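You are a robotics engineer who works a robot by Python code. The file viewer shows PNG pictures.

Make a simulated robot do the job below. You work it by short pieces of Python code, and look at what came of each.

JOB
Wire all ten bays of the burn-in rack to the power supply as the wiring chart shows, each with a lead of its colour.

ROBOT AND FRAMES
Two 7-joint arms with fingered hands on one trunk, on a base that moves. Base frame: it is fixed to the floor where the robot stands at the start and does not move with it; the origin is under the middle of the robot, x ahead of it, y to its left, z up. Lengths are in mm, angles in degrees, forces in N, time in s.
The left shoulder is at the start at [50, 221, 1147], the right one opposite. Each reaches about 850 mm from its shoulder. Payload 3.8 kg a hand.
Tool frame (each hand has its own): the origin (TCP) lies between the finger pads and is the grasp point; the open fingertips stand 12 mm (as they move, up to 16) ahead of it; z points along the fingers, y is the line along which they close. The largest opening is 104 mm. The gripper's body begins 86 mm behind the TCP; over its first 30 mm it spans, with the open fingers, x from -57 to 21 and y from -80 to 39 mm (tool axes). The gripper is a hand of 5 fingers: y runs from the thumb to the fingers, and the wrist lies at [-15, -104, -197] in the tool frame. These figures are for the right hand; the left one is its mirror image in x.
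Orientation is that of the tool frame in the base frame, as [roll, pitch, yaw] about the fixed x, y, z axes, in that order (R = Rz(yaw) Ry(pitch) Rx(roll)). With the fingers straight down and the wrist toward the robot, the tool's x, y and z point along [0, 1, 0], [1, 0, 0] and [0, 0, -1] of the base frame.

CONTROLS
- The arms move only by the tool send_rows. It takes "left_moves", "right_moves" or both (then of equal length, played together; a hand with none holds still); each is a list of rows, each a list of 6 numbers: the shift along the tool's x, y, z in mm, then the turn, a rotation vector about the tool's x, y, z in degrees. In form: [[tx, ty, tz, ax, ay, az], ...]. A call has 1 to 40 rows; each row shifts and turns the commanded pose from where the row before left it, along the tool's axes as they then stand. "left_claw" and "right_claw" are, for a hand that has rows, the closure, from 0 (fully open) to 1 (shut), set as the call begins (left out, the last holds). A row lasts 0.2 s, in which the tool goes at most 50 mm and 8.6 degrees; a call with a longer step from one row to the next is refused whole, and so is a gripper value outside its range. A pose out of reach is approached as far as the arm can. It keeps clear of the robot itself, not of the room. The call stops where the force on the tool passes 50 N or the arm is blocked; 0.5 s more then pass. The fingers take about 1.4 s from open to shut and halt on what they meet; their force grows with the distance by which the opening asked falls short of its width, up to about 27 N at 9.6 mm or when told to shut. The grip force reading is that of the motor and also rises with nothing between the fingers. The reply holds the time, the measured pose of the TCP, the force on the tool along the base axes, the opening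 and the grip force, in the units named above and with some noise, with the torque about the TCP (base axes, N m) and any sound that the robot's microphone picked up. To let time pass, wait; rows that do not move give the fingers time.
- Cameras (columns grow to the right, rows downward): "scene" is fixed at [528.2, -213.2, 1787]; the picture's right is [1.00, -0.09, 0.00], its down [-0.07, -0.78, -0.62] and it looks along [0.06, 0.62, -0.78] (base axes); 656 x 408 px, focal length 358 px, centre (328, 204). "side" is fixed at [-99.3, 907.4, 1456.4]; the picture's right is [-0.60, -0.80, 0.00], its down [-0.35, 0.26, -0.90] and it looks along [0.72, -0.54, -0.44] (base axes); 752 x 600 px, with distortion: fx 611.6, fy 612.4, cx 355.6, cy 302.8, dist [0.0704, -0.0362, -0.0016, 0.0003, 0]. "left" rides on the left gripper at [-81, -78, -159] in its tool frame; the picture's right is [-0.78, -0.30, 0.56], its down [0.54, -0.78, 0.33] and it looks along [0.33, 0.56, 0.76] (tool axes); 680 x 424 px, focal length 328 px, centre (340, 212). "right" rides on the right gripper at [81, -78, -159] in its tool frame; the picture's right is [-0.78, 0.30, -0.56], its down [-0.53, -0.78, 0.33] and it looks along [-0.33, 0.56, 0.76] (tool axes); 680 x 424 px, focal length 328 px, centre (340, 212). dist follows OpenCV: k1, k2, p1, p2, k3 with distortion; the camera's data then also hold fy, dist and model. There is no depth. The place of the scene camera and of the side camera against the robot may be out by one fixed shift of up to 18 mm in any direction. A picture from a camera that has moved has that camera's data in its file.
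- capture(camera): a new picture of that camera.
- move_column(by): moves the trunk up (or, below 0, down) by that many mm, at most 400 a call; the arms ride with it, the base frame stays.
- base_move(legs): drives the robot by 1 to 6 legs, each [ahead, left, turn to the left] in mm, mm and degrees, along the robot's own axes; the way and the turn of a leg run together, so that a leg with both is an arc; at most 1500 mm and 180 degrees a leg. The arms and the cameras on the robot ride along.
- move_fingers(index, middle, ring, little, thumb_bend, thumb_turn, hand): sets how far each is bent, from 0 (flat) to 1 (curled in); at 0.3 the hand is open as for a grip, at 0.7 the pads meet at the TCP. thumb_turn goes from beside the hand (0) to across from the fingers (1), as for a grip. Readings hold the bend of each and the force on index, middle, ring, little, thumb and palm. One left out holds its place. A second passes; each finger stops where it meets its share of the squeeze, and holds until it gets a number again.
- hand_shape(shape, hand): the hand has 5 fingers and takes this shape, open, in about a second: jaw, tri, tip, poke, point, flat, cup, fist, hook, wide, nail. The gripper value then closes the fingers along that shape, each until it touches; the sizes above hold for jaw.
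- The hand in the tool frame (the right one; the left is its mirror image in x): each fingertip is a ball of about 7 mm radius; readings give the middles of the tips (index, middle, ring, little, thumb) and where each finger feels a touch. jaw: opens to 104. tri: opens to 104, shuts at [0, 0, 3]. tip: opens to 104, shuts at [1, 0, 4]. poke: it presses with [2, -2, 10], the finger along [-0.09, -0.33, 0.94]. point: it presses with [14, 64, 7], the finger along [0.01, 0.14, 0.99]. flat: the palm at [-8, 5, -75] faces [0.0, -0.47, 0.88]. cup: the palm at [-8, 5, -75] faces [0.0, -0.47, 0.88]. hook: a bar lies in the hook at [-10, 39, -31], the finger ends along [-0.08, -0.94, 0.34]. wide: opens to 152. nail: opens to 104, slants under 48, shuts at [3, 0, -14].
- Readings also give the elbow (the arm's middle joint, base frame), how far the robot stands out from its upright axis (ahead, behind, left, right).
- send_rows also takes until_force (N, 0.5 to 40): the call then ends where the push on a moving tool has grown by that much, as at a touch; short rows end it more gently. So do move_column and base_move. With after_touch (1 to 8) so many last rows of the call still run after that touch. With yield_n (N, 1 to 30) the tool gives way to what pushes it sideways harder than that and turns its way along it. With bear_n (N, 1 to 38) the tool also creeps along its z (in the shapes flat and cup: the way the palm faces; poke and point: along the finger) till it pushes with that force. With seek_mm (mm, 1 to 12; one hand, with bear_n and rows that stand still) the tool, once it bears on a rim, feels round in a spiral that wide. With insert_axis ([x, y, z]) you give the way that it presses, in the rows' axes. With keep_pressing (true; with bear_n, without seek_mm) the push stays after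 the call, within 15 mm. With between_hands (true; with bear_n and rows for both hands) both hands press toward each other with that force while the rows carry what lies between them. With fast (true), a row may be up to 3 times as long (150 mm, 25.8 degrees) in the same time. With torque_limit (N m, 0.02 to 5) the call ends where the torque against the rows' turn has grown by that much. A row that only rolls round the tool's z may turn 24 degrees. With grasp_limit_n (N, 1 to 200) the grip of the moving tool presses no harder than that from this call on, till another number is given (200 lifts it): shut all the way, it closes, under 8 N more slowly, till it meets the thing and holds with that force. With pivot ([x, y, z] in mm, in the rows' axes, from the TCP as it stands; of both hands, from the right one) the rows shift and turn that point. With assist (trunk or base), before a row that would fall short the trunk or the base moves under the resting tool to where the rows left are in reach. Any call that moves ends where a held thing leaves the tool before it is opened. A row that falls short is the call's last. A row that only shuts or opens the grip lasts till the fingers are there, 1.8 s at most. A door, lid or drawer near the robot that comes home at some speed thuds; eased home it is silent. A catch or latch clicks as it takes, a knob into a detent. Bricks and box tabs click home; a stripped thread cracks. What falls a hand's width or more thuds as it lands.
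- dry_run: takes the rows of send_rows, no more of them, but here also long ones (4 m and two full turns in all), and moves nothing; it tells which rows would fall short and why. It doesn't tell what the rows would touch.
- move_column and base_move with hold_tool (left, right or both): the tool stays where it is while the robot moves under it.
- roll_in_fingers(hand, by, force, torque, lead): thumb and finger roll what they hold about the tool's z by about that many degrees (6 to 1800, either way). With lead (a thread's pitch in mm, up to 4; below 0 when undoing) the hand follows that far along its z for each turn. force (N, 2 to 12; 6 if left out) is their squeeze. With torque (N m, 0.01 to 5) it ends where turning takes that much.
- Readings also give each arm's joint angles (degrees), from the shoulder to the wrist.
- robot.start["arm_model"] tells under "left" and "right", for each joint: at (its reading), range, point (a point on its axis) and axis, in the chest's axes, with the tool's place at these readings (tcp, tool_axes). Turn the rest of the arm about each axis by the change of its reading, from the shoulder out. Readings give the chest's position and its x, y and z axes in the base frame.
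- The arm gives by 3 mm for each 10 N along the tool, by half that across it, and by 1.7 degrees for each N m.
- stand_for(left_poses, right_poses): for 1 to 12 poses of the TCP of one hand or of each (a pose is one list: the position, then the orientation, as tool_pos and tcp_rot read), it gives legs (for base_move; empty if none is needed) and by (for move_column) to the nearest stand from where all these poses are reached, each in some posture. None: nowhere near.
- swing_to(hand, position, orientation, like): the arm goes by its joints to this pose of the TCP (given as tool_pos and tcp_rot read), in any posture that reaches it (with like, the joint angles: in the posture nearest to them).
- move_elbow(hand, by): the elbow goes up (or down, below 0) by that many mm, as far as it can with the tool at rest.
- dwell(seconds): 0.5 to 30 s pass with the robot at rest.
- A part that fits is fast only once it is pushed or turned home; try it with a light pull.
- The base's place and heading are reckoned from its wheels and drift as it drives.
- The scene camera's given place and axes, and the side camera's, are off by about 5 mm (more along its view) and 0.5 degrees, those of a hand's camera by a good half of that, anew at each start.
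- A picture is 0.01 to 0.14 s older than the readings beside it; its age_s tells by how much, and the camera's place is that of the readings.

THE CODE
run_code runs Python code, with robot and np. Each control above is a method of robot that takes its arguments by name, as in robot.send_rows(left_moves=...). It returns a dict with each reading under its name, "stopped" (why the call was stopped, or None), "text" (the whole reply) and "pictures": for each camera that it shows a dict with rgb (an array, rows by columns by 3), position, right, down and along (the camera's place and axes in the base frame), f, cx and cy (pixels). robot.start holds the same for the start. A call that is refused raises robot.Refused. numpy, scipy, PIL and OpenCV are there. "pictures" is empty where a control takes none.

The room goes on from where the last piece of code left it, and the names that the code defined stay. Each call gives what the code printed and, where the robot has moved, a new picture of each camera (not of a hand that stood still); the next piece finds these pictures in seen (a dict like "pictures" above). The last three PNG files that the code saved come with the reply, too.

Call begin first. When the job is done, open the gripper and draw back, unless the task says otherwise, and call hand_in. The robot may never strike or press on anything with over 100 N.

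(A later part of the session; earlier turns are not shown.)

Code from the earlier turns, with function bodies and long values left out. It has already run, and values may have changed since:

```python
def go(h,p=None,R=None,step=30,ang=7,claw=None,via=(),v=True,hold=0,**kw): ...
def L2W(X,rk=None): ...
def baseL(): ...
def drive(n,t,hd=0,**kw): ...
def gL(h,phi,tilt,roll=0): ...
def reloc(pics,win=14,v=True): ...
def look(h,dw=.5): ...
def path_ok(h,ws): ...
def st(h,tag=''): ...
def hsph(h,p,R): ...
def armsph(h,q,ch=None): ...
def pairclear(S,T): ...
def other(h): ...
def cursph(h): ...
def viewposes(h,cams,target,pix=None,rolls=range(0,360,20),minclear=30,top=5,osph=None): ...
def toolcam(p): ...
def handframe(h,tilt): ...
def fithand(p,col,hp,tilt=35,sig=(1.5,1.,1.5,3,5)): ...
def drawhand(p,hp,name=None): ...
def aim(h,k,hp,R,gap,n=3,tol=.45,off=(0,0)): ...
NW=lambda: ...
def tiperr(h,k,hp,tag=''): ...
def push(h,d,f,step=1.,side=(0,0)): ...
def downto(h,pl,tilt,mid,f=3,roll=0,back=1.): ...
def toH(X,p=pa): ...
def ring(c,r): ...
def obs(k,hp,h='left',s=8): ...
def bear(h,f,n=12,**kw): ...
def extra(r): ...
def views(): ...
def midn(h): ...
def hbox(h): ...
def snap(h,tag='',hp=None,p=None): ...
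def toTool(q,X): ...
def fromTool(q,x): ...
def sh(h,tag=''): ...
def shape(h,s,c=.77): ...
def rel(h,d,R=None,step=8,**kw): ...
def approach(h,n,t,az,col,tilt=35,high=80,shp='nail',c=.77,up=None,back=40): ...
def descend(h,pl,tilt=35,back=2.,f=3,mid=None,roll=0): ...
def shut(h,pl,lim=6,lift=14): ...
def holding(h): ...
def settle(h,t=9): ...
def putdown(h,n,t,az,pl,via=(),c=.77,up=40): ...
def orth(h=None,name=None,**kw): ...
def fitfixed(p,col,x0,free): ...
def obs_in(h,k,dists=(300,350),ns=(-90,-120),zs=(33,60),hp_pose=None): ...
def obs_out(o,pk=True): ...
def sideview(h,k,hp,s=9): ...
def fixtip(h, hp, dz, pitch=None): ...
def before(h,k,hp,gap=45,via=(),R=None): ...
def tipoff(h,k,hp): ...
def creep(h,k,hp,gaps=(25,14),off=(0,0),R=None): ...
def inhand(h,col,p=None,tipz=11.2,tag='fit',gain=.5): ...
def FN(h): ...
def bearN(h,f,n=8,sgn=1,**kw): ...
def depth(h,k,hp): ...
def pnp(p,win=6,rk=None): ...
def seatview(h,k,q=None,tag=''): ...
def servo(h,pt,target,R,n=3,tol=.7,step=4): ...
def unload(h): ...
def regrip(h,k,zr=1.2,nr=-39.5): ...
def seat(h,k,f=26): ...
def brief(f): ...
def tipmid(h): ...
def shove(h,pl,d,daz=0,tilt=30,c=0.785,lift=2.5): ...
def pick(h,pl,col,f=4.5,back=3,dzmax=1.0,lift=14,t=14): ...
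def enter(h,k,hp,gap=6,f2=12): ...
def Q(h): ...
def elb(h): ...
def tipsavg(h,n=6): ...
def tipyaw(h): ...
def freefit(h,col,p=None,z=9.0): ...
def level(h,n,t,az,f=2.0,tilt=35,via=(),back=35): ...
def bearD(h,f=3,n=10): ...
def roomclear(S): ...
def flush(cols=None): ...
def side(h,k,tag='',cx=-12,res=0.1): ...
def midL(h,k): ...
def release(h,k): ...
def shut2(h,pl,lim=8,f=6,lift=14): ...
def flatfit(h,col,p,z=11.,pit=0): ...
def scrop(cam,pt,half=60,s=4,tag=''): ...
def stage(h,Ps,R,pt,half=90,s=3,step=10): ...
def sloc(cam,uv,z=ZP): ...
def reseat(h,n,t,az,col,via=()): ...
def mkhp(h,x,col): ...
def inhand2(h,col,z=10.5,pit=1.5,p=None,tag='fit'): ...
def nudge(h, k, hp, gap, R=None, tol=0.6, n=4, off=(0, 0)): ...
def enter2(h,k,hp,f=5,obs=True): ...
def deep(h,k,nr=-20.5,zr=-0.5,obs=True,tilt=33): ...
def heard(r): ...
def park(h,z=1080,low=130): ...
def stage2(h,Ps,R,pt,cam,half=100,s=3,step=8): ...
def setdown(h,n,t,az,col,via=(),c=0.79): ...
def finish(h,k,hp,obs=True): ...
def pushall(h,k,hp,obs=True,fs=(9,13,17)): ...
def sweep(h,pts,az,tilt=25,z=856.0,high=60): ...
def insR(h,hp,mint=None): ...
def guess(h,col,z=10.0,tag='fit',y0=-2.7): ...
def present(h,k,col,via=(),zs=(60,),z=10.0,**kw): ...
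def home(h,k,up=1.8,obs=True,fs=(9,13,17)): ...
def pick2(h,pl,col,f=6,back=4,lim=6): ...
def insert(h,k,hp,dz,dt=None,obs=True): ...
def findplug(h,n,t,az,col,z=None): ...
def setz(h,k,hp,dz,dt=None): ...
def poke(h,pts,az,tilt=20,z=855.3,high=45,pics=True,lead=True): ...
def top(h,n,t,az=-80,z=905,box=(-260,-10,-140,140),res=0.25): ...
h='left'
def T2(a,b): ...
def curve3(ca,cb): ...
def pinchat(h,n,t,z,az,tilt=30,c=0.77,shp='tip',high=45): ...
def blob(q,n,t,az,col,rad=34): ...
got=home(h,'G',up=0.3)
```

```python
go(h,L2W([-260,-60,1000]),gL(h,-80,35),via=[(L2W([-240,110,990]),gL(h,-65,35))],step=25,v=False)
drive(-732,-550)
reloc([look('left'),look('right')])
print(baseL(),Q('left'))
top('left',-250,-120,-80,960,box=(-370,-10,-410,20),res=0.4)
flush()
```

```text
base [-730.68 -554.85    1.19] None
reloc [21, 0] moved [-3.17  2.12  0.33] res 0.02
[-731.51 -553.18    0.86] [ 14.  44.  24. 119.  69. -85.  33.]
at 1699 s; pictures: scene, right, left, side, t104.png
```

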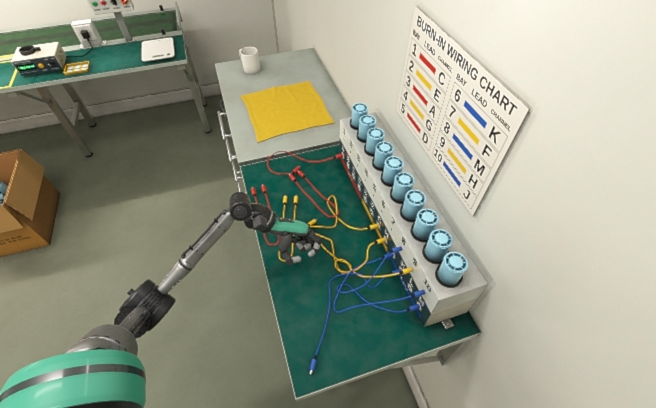

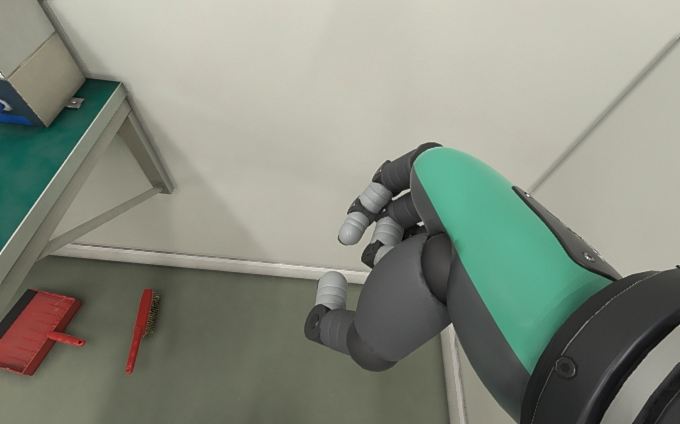

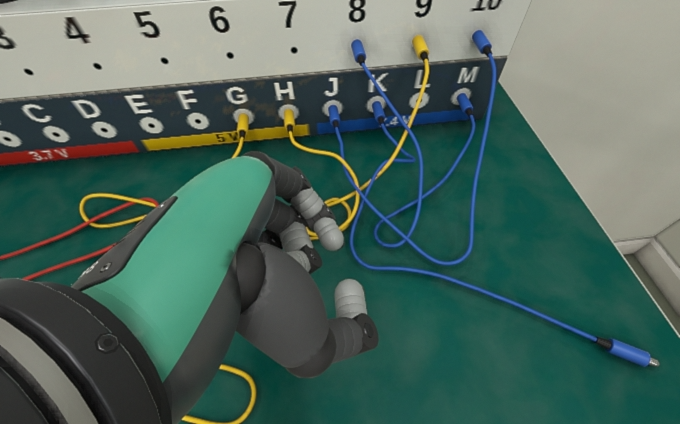

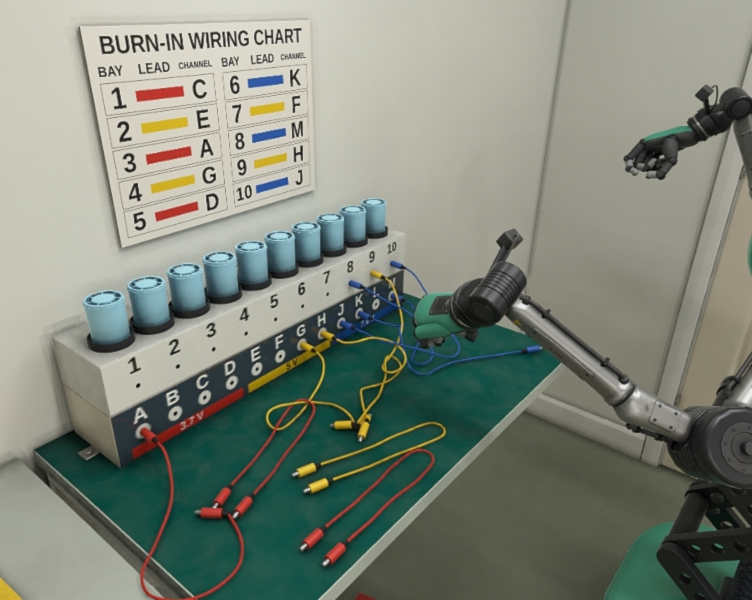

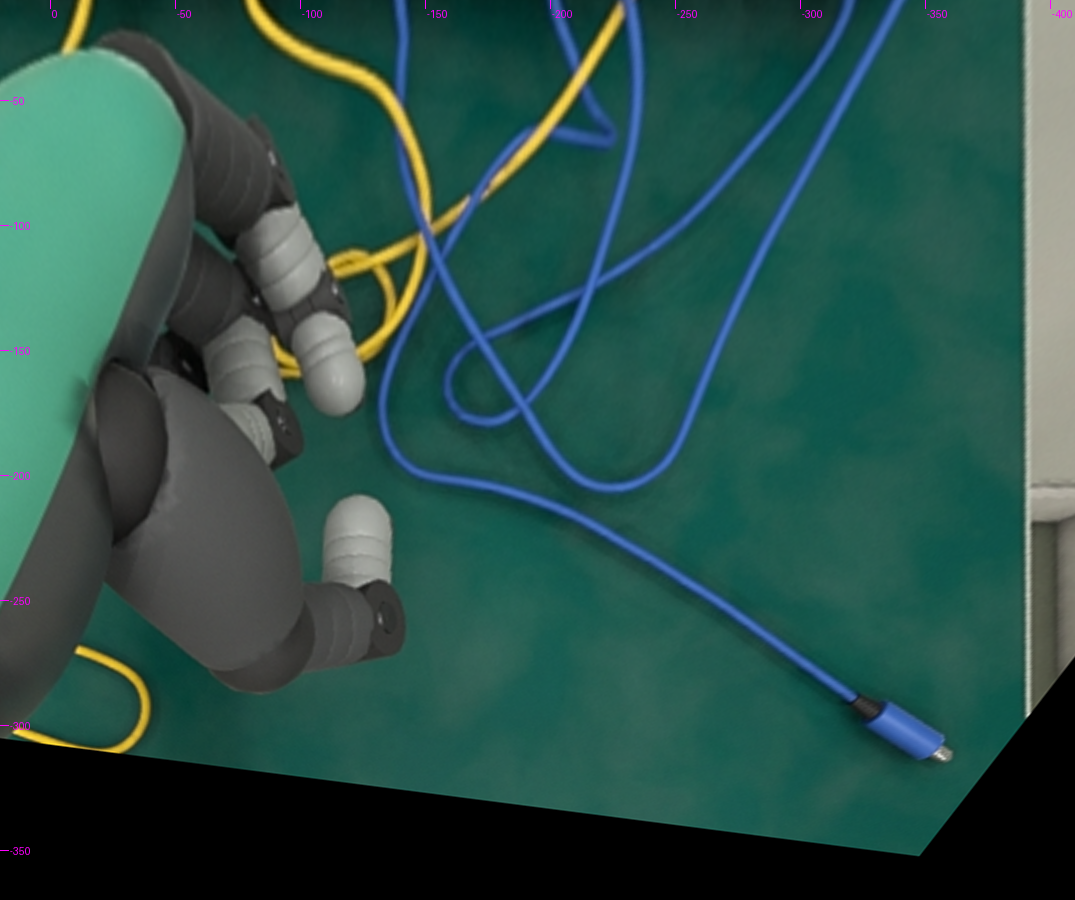

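```python
pl=approach(h,-303,-343,-123,'b',high=70)
hp=pick2(h,pl,'b') if pl else None
flush()
```

```text
q [ 19.  39.   4. 102.  84. -88.  -8.] elbow [-615. -144.  930.]
blob [   3.2 -301.7 -340.  -121.7  331.2]
plug not seen
blob [   1.4 -302.9 -341.7 -121.2  332.5]
plug [-302.7 -341.1  853. ] az -122.4 lm 0 rep [0. 0. 0.] rms 0.087
down [-300.6 -345.3  840.6] F [ 0.1 -1.2  5.5] w 23.7 g 0.2 R3.1:[34.9, 23.9, -28.5] L1.7:[47.2, 13.1, -39.6] T0.3:[2.3, -22.7, -7.1] 
plug from pinch (along,left,up) [ 3.3 -2.8 -1.3] lm 0 dz -1.2
shut [-300.7 -345.3  840.7] F [ 0.7 -0.   2.3] w 5.5 g 6.1 I7.8:[-2.0, 5.2, -12.2] R0.3:[33.2, 16.7, -29.1] T7.7:[-1.1, -8.2, -12.8] 
lift [-303.  -346.   852.3] F [-0.2 -0.4  0. ] w 5.4 g 3.0 I4.5:[-2.7, 3.4, -12.0] T4.5:[-2.3, -7.9, -13.5] 
   flat yaw -0.0 -> pitch 7.3 w 5.7
inhand [-3.  -2.3 10.  -3.9  7.3] tip [18.3 -3.7 12.7] 0.168
at 1716 s; pictures: scene, left, side, v105.png
```

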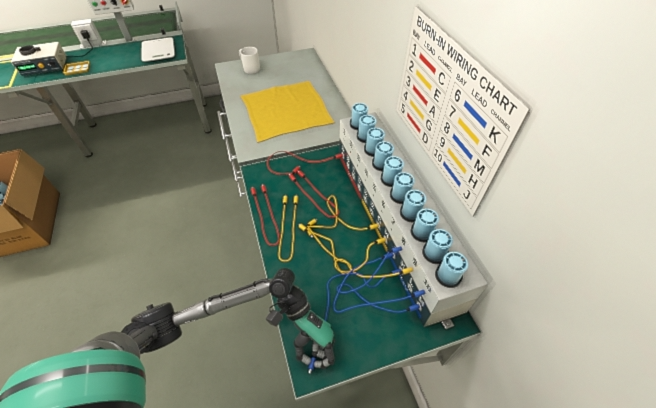

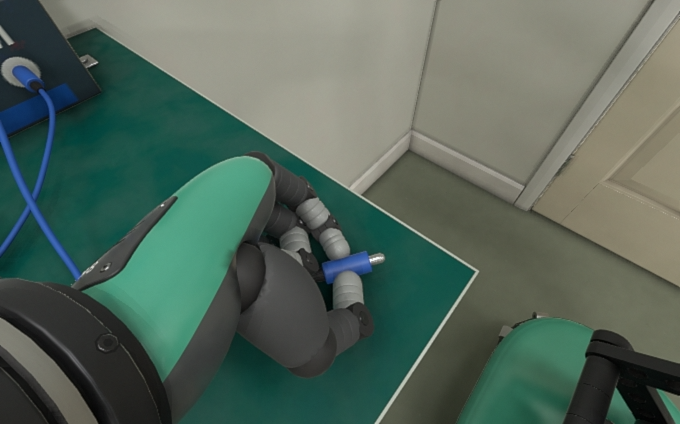

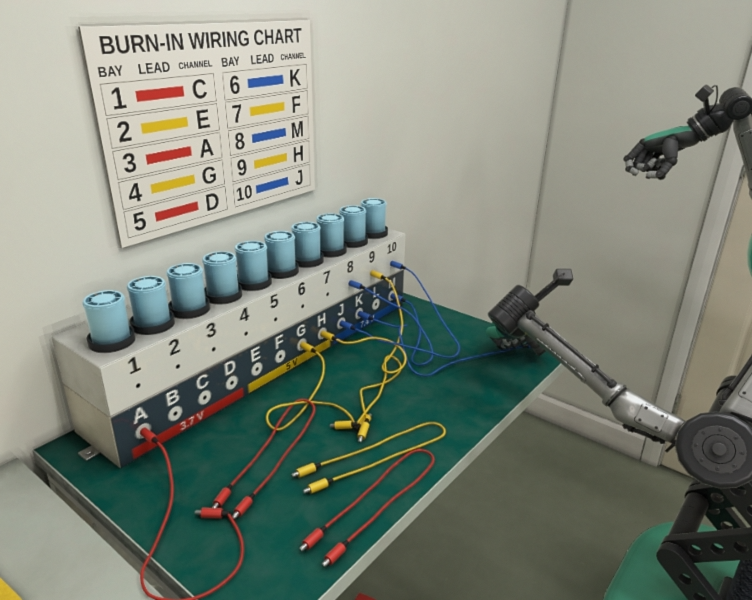

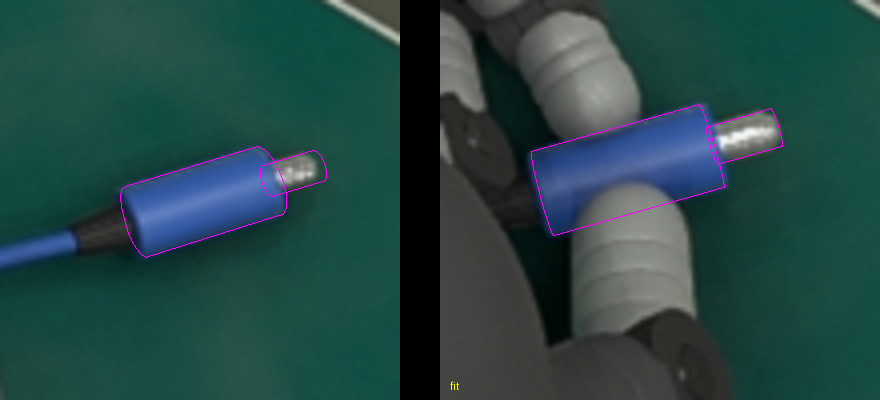

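```python
ws=[(L2W([-312,-335,868]),gL(h,-124,35)),(L2W([-345,-265,870]),gL(h,-128,35)),(L2W([-358,-180,872]),gL(h,-120,35)),(L2W([-345,-105,880]),gL(h,-100,35))]
if path_ok(h,ws): go(h,*ws[-1],via=ws[:-1],step=10,ang=4,v=False)
sh(h,'arc'); scrop('scene',[-200,-150,860],80,4,'arc'); guess(h,'b')
ws=[(L2W([-300,-50,905]),gL(h,-75,34)),(L2W([-245,-30,930]),gL(h,-55,33))]
if holding(h) and path_ok(h,ws): go(h,*ws[-1],via=ws[:-1],step=10,ang=4,v=False)
sh(h,'arc2'); scrop('scene',[-200,-150,860],80,4,'arc2'); guess(h,'b')
flush()
```

```text
arc [-343.8 -104.1  880.2] F [-0.1 -0.1  0.3] w 5.7 g 2.5 I3.8:[-3.2, 3.9, -11.8] T3.7:[-1.6, -7.9, -13.2] 
   flat yaw -0.1 -> pitch 7.1 w 5.7
inhand [-3.1 -2.3 10.  -3.9  7.1] tip [18.2 -3.8 12.7] 0.162
arc2 [-245.5  -29.8  929.3] F [ 0.2 -0.2 -0.2] w 5.7 g 3.1 I3.5:[-2.7, 3.6, -11.8] T3.6:[-2.8, -8.1, -13.1] 
   flat yaw 0.5 -> pitch 8.2 w 5.7
inhand [-3.  -2.6 10.  -4.5  8.2] tip [18.3 -4.3 13.1] 0.255
at 1727 s; pictures: scene, left, side, v106.png
```

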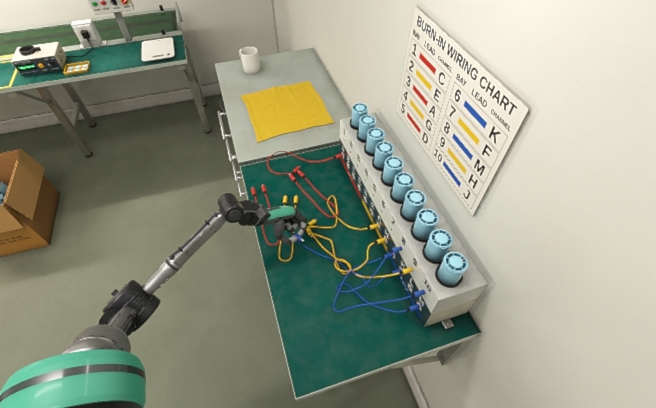

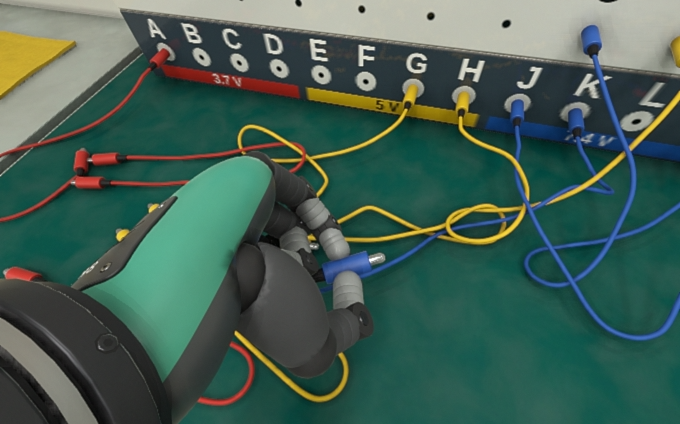

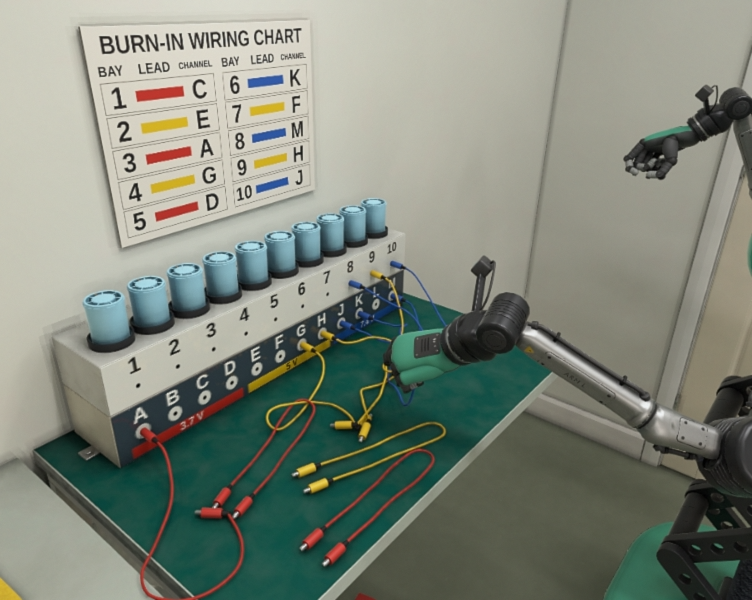

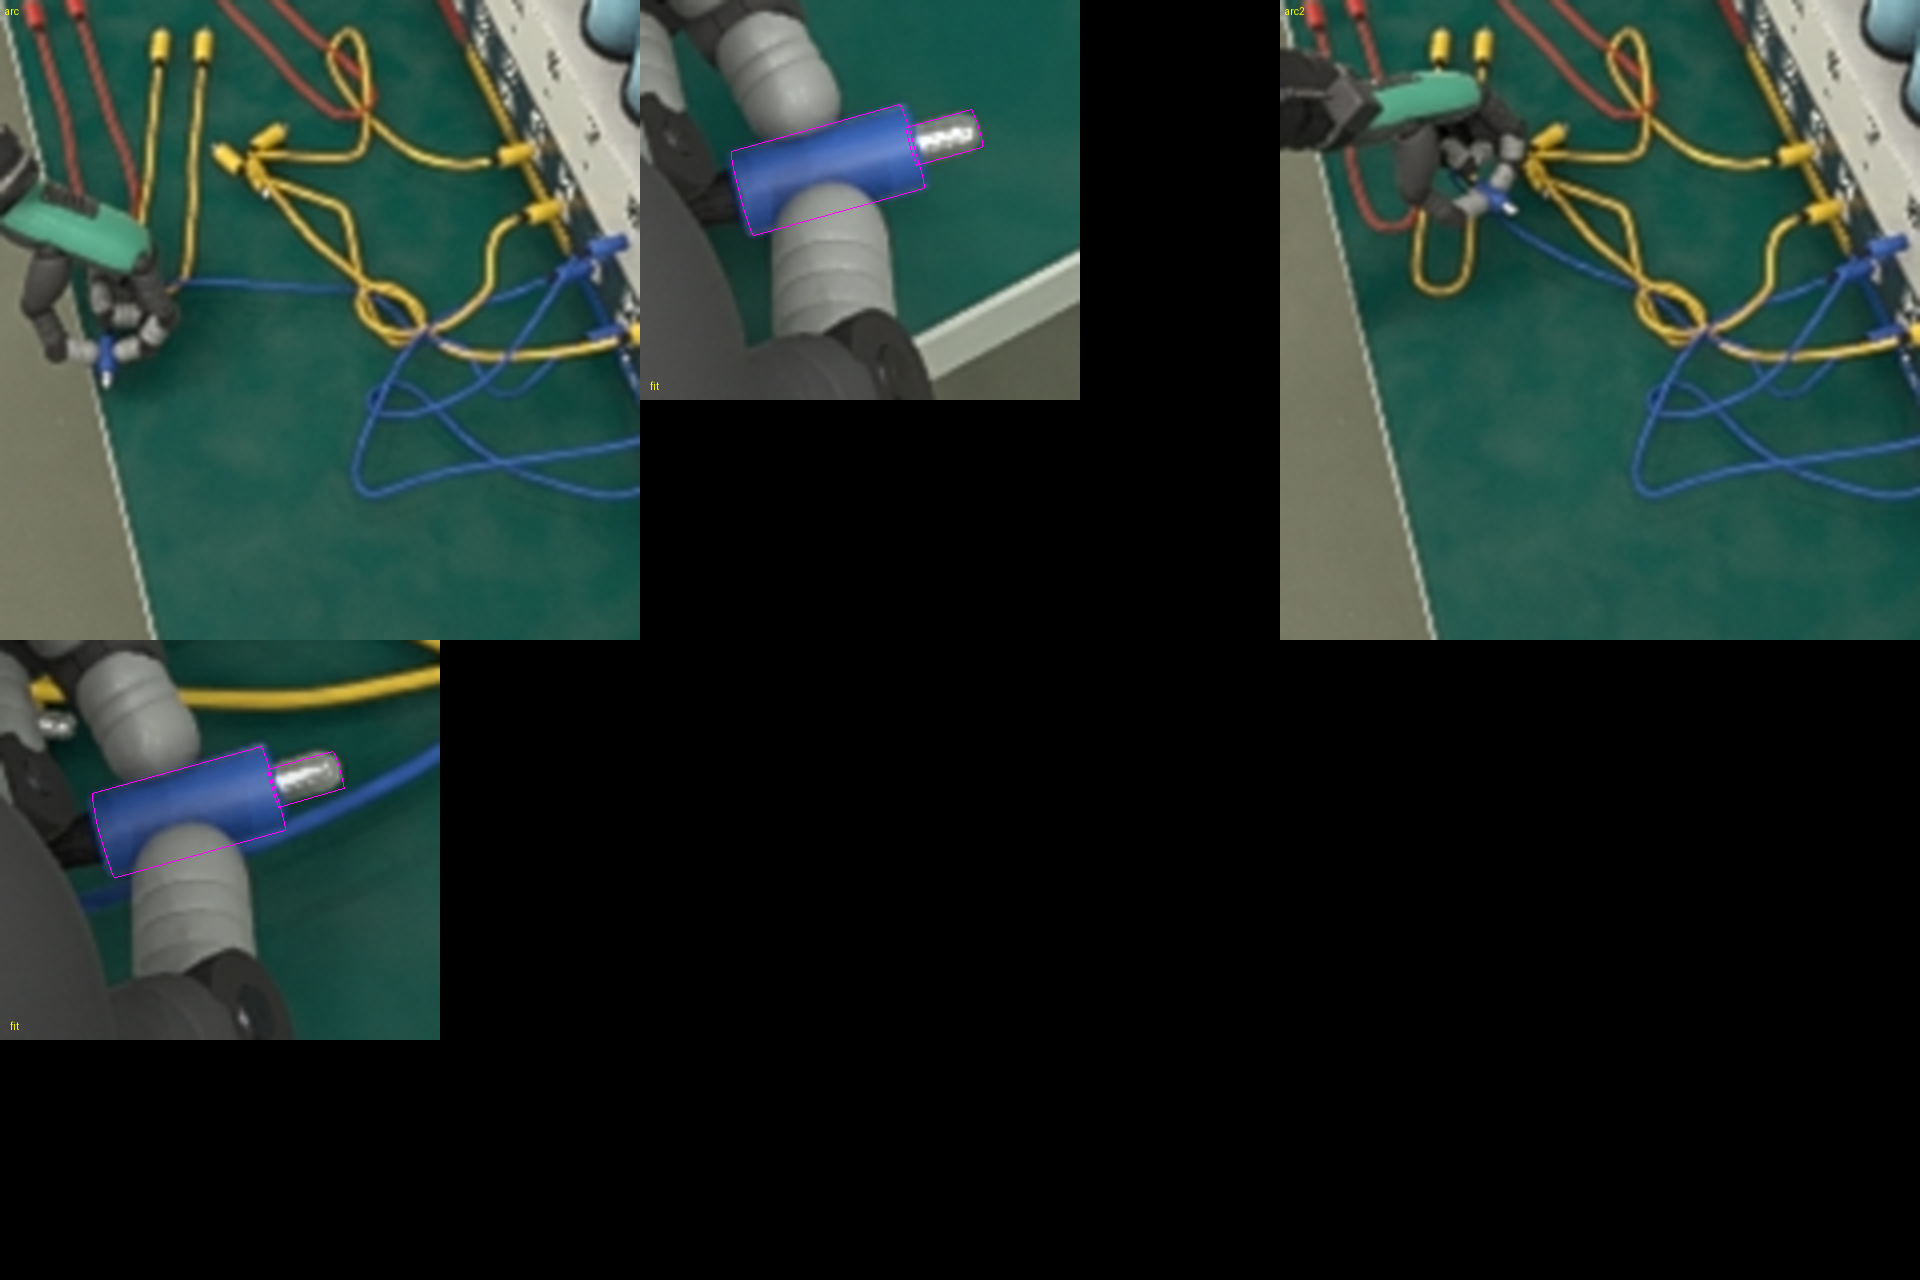

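```python
drive(-732,-400,hold_tool='left')
reloc([look('left'),look('right')])
hp=present(h,'6','b',via=[(L2W([-180,-28,952]),gL(h,-35,33)),(L2W([-120,-30,958]),gL(h,-12,33))])
flush()
```

```text
base [-732.24 -398.42    1.26] None
reloc [16, 4] moved [-1.6   1.43  0.15] res 0.04
   flat yaw 0.4 -> pitch 8.1 w 5.6
inhand [-3.  -2.7 10.  -4.4  8.1] tip [18.2 -4.3 13. ] 0.253
before [-65.4 -32.5 952.8] F [-0.4 -0.1 -0.3] w 5.6 g 2.9 I3.1:[-3.1, 4.4, -12.1] T3.1:[-2.0, -8.3, -13.1] 
q [  60.   20.  -22.   74.  -10. -103.  102.] elbow [-449.  -78.  993.]
   flat yaw -0.6 -> pitch 6.3 w 5.6
inhand [-3.1 -2.3 10.  -4.5  6.3] tip [18.3 -4.  12.4] 0.156
  gap 32 tip [-32.8   1.2   0.9] lm 13
  gap 22 tip [-21.3   0.2  -0.4] lm 7
 at [-8.8 -0.2 -0.5] [ 66.  17. -23.  62. -12. -96. 103.] clear 12.0
view [ -90. -382. 1023.] [ 88.  10. -81.  61. -57.  57. -19.] m 33 cl 74
own lm 0 obs lm 12 tip [-8.   0.4  0.2] axis [ 1.    0.   -0.02]
at 1749 s; pictures: scene, right, left, side, v107.png
```

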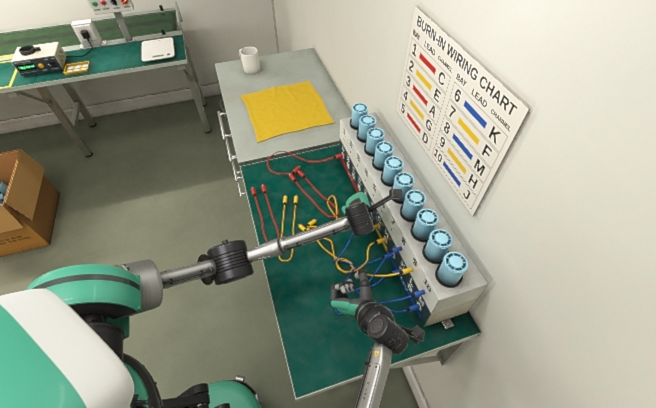

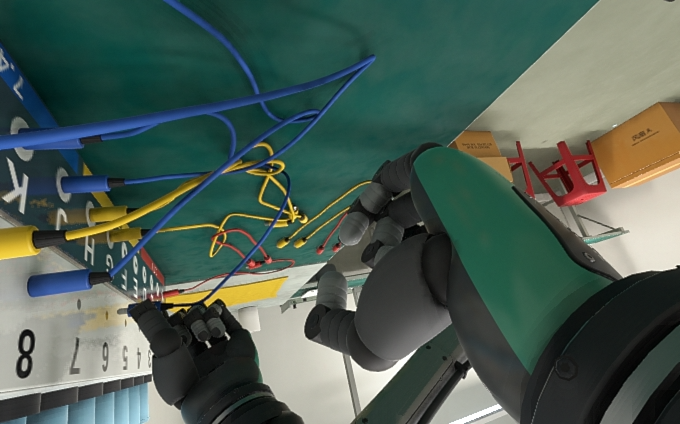

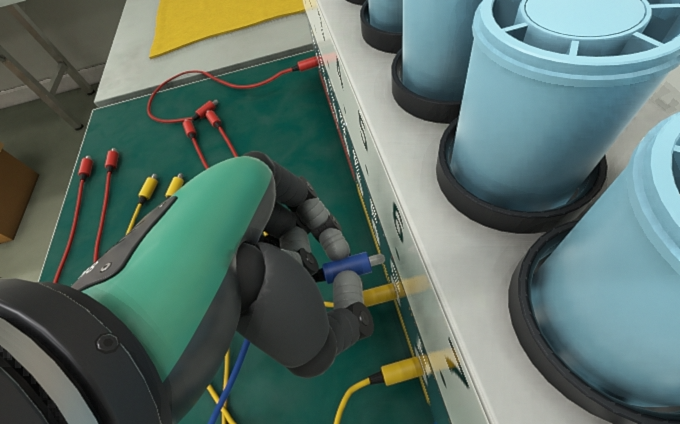

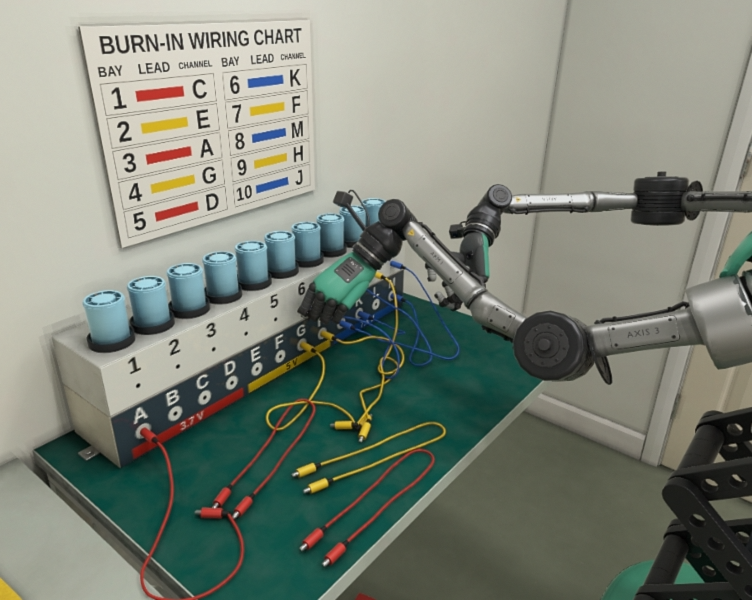

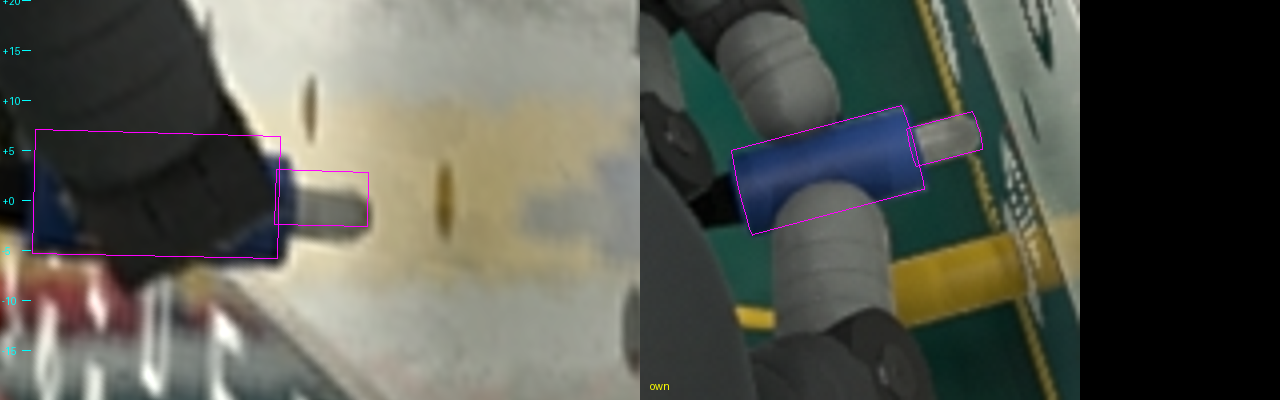

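```python
got=insert(h,'6',hp,-1.6); print(got)
flush()
```

```text
at [-2.1  0.6 -0.7]
mouth [-17.7 -32.4 954.6] F [-2.8  1.1 -0.6] w 5.1 g 5.9 I4.6:[-3.2, 3.0, -10.8] T3.2:[-1.4, -7.2, -12.7] 
 depth [ 1.6 -1.1  0.5]
b5 [-17.8 -27.4 954.1] F [-2.5  4.2  0.6] w 4.7 g 11.9 I13.9:[-12.9, 3.1, -6.9] T10.8:[-7.2, -8.6, -9.7] 
 depth [1.5 4.  0. ]
b9 [-11.9 -30.5 953.4] F [-7.   0.1 -1. ] w 2.7 g 23.6 I22.8:[-0.6, 5.1, -6.9] T20.9:[-1.3, -7.2, -8.2] 
 depth [ 7.4  0.8 -0.7]
-- regrip
deep kin [-20.8  -0.3  -0.5] cam [-19.8  -0.3   2.8] lm 6
False
at 1764 s; pictures: scene, left, side, v108.png
```

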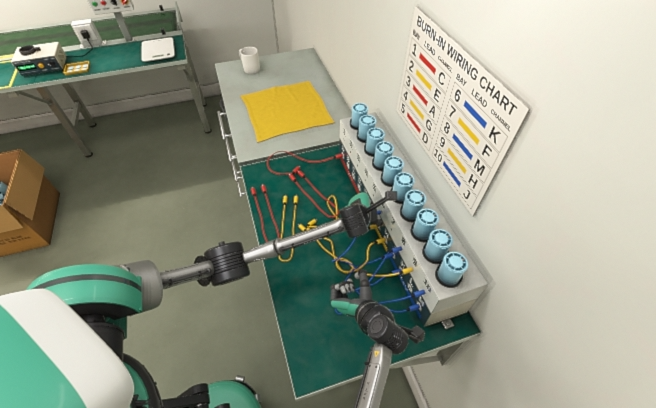

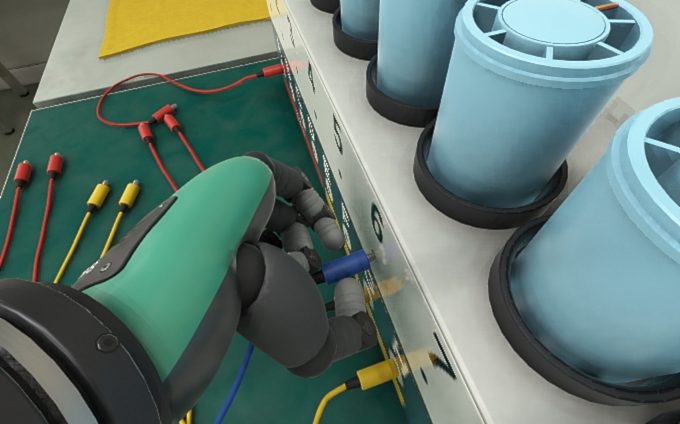

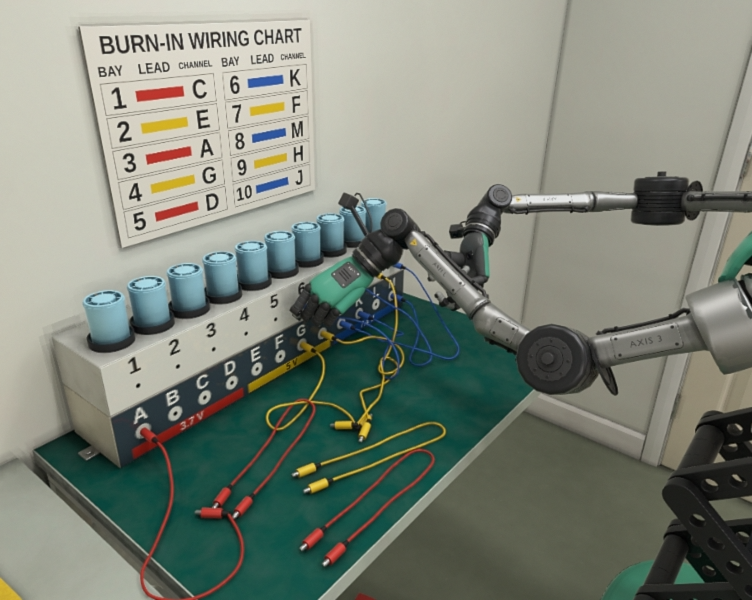

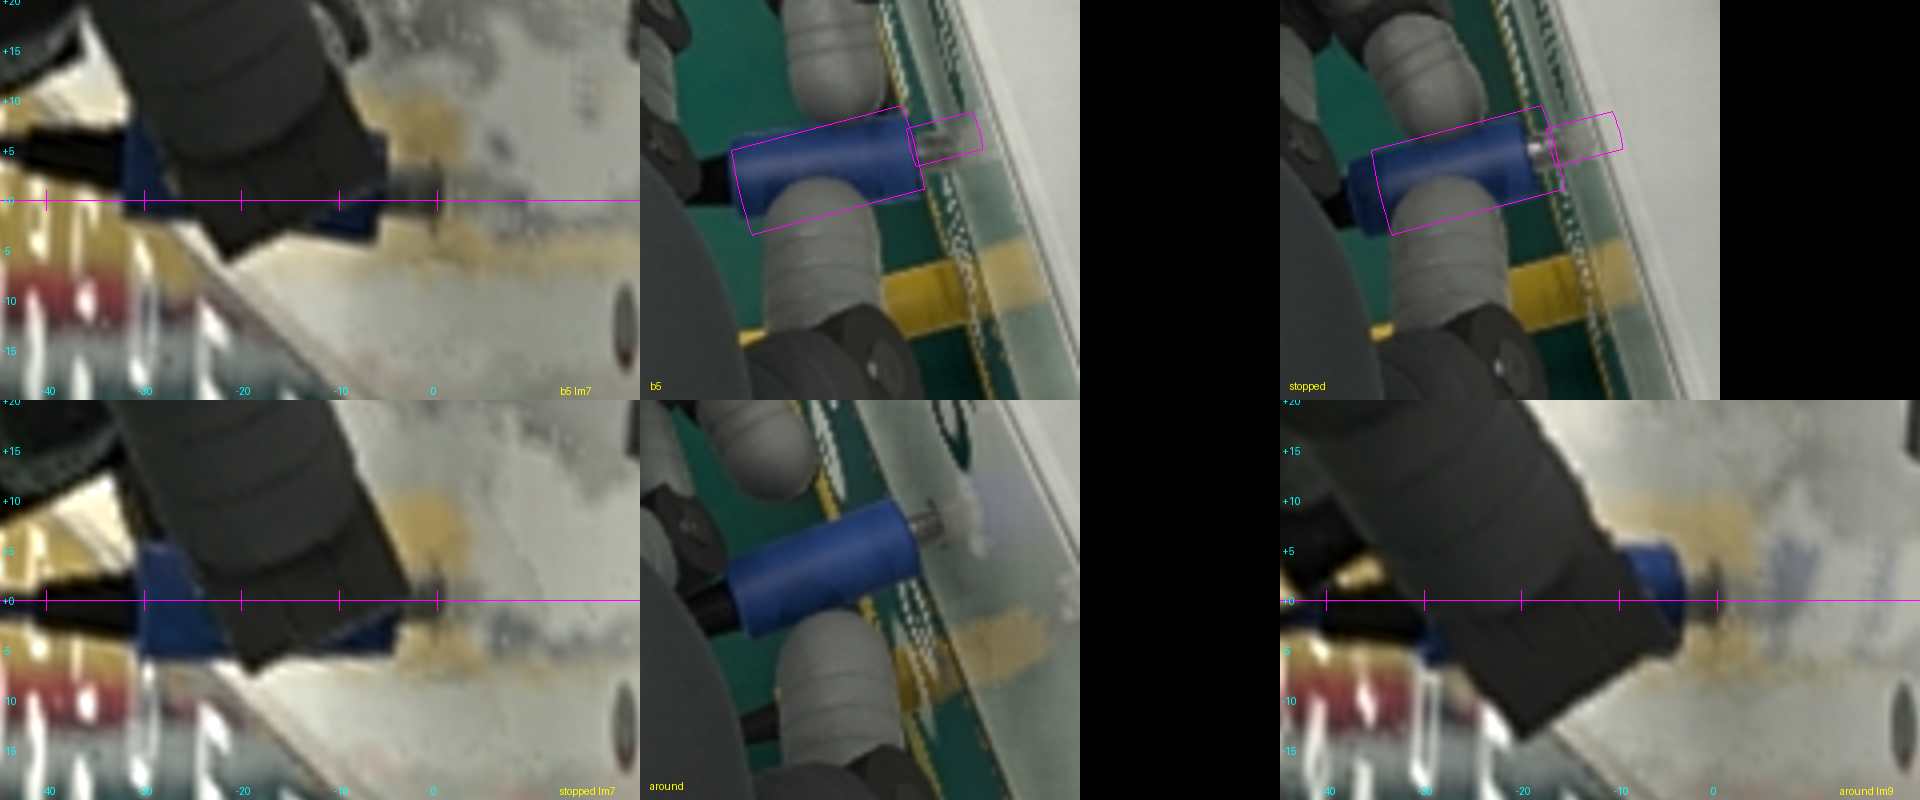

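```python
got=home(h,'6',up=0.8); print(got)
flush()
```

```text
shut [-14.9 -32.5 949.8] F [-1.5  2.2 -0.1] w 5.5 g 10.4 I10.3:[-5.3, 4.4, -11.4] T8.5:[-2.1, -6.7, -14.9] 
 mid [-20.9   0.5  -0.5]
b9 [-11.9 -29.9 951.5] F [-8.8  1.1 -0.2] w 4.2 g 23.8 I21.4:[-5.6, 3.7, -9.2] T20.4:[-4.3, -7.3, -11.2] 
 mid [-18.    2.9   1.1]
b13 [ -8.9 -29.4 952. ] F [-6.4  0.6 -0.6] w 4.2 g 24.5 I22.0:[-4.9, 4.4, -10.0] T21.9:[-2.9, -6.8, -12.0] 
 mid [-15.    3.4   1.6]
   >> ['heard: snap']
b17 [ -6.9 -30.5 952.1] F [-16.2   0.5  -0.3] w 4.3 g 23.5 I23.0:[-4.5, 4.0, -10.4] T23.3:[-2.9, -6.8, -11.6] 
 mid [-12.9   2.2   1.7]
True
at 1780 s; pictures: scene, left, side, v109.png
```

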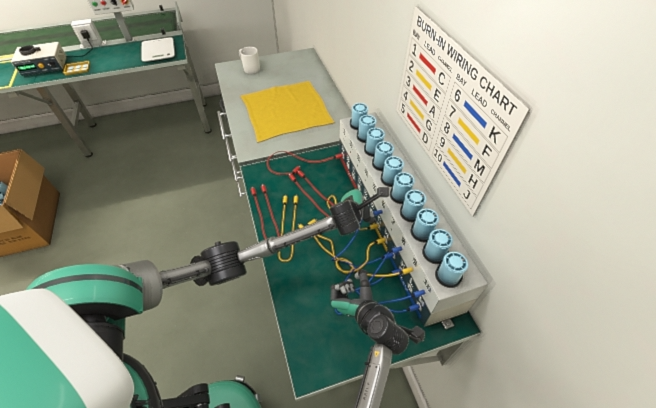

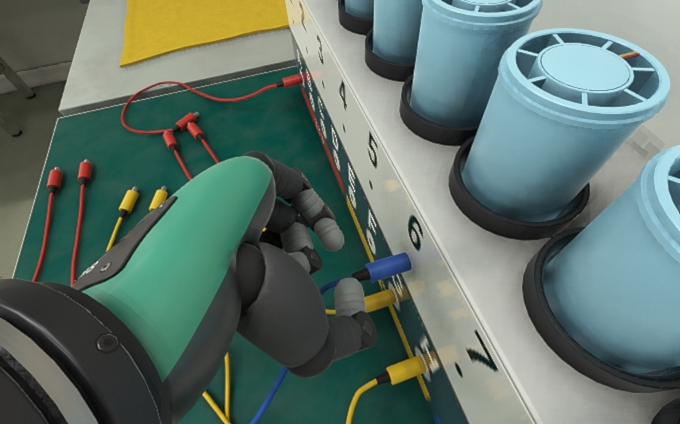

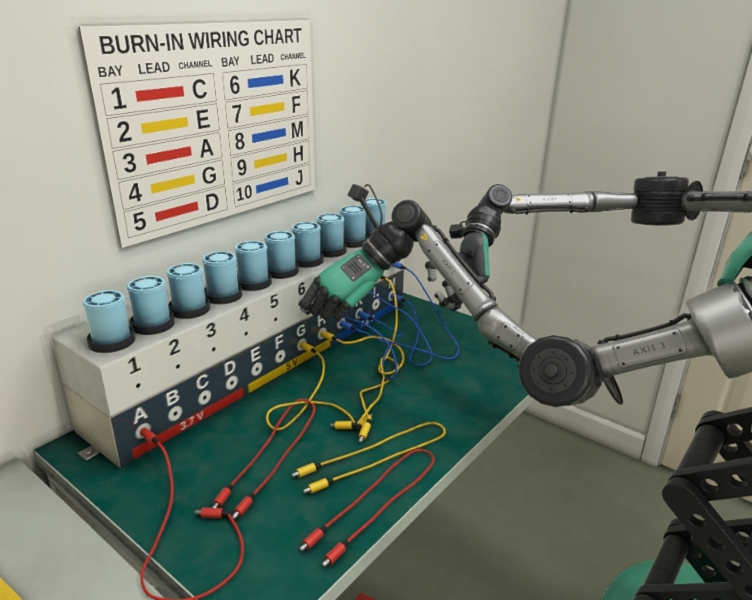

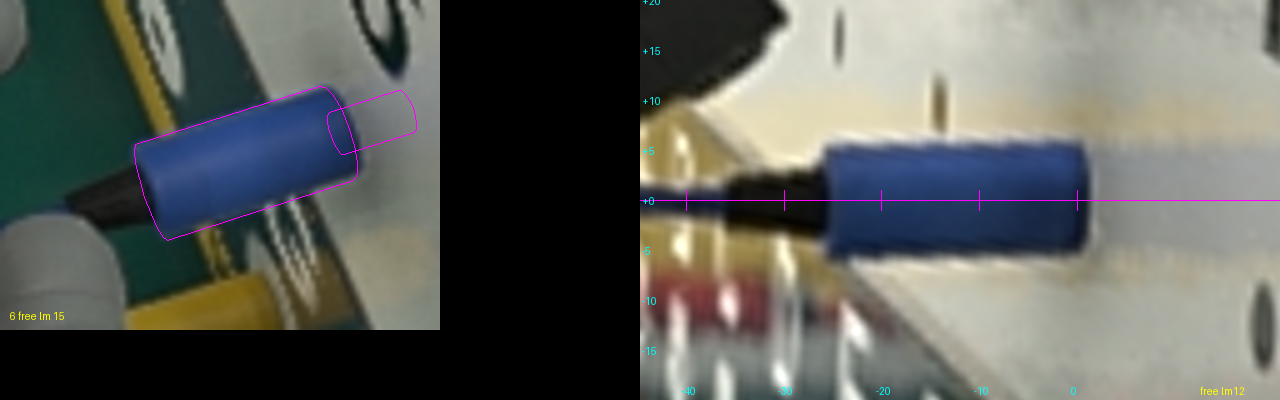

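```python
rel(h,[-60,0,35],step=12)
obs_out('right')
park('left')
drive(-732,370)
reloc([look('left'),look('right')])
print(baseL(),Q('left'),Q('right'))
h='right'
shape(h,'nail',0.8)
go(h,L2W([-270,-40,1000]),gL(h,60,35),step=25,v=False); print(Q(h))
reloc([look('right')])
top(h,-240,-20,60,935,box=(-330,-10,-160,240),res=0.33)
flush()
```

```text
park right None [-5.1, 77.0, 39.5, 135.0, 82.5, -73.7, 64.7]
 q [  30.   44.   18.  135.   64. -105.   55.] [-572. -826.  963.]
park left None [-3.6, 75.8, 38.3, 135.6, 81.4, -74.7, 65.2]
 q [  29.   44.   19.  136.   64. -104.   56.] [-590.   38.  964.]
base [-719.48  375.93    1.52] None
reloc: too few
[-719.45  375.39    1.52] [  29.   45.   19.  135.   64. -104.   56.] [  30.   44.   18.  135.   64. -105.   55.]
[  7.  36.  43. 123.  57. -92.  37.]
reloc [16] moved [ 6.46 18.11  0.92] res 0.03
at 1805 s; pictures: scene, right, left, side, t110.png
```

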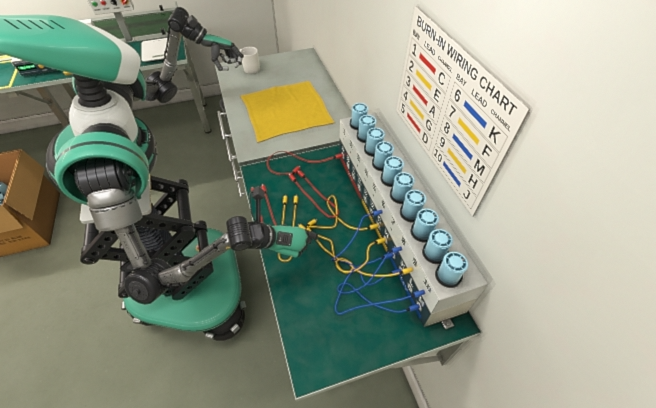

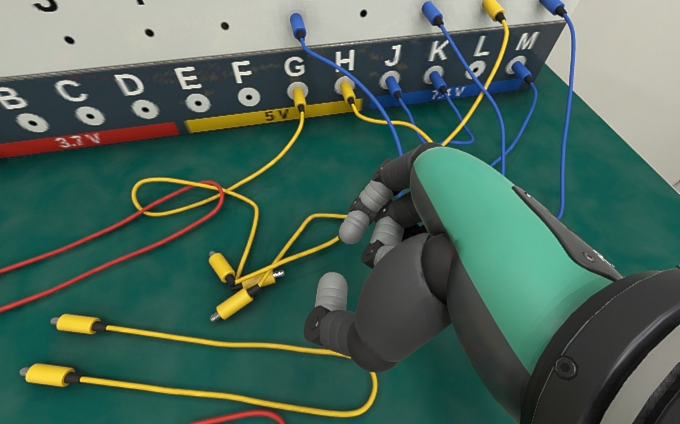

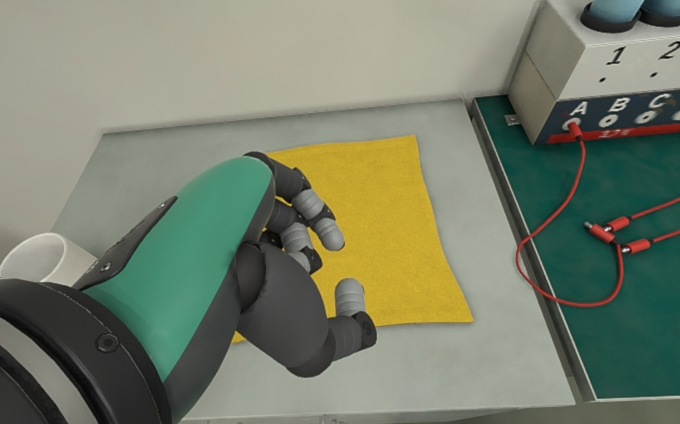

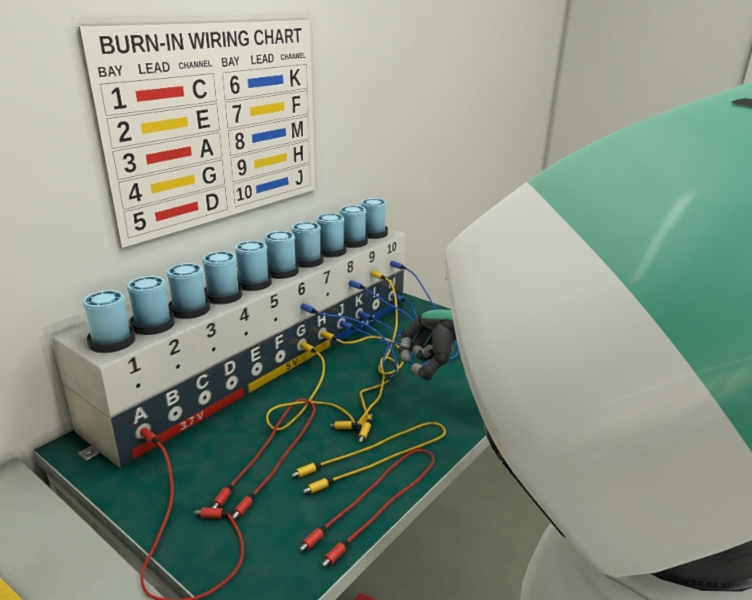

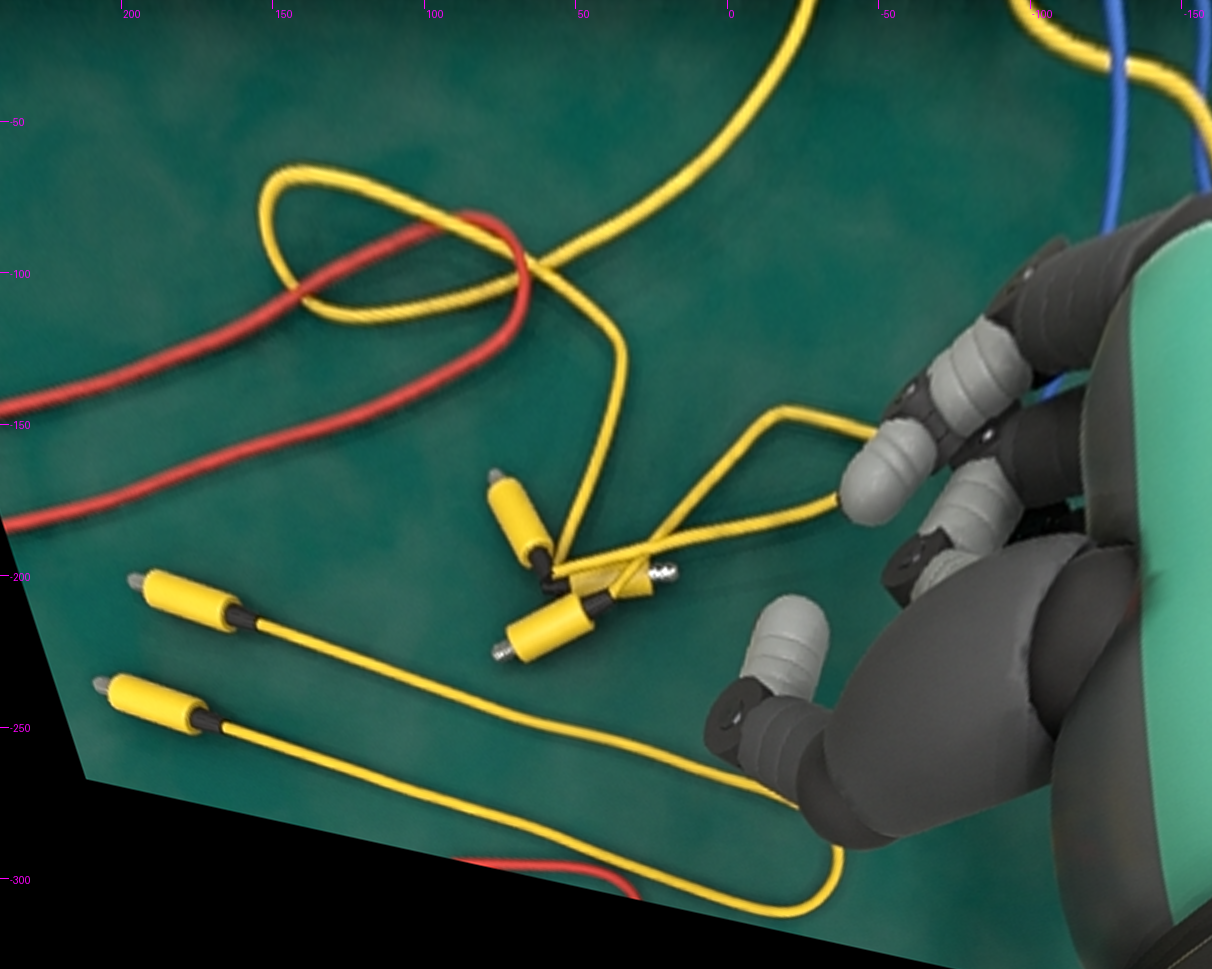

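```python
pinchat(h,-182.5,68,854.5,30,tilt=22,c=0.79,high=60)
print(Q(h)); flush()
```

```text
corr [-1.  -0.8  0. ] lm 0
right at [519.7 511.3 858.7] err [0.39 1.45 1.53] 0.2 F [-0.4, -0.2, 0.5] w 21.3 STOP stopped in row 8 (right hand): the force on the tool changed by as much as was asked; the commanded pose now lies on the row's line, as far along as the tool got
down [-182.3   68.1  858.7] F [-0.4 -0.1  0.5] w 21.3 g 0.2 T0.9:[-5.5, -21.1, 11.0] stopped in row 8 (right hand): the force on the tool changed by as muc
mid cam [-181.9   68.6  854.5] kin [-181.7   69.2  856. ]
[ 19.  28.  -8. 116.  -0. -92.  79.]
at 1815 s; pictures: scene, right, side, v111.png
```

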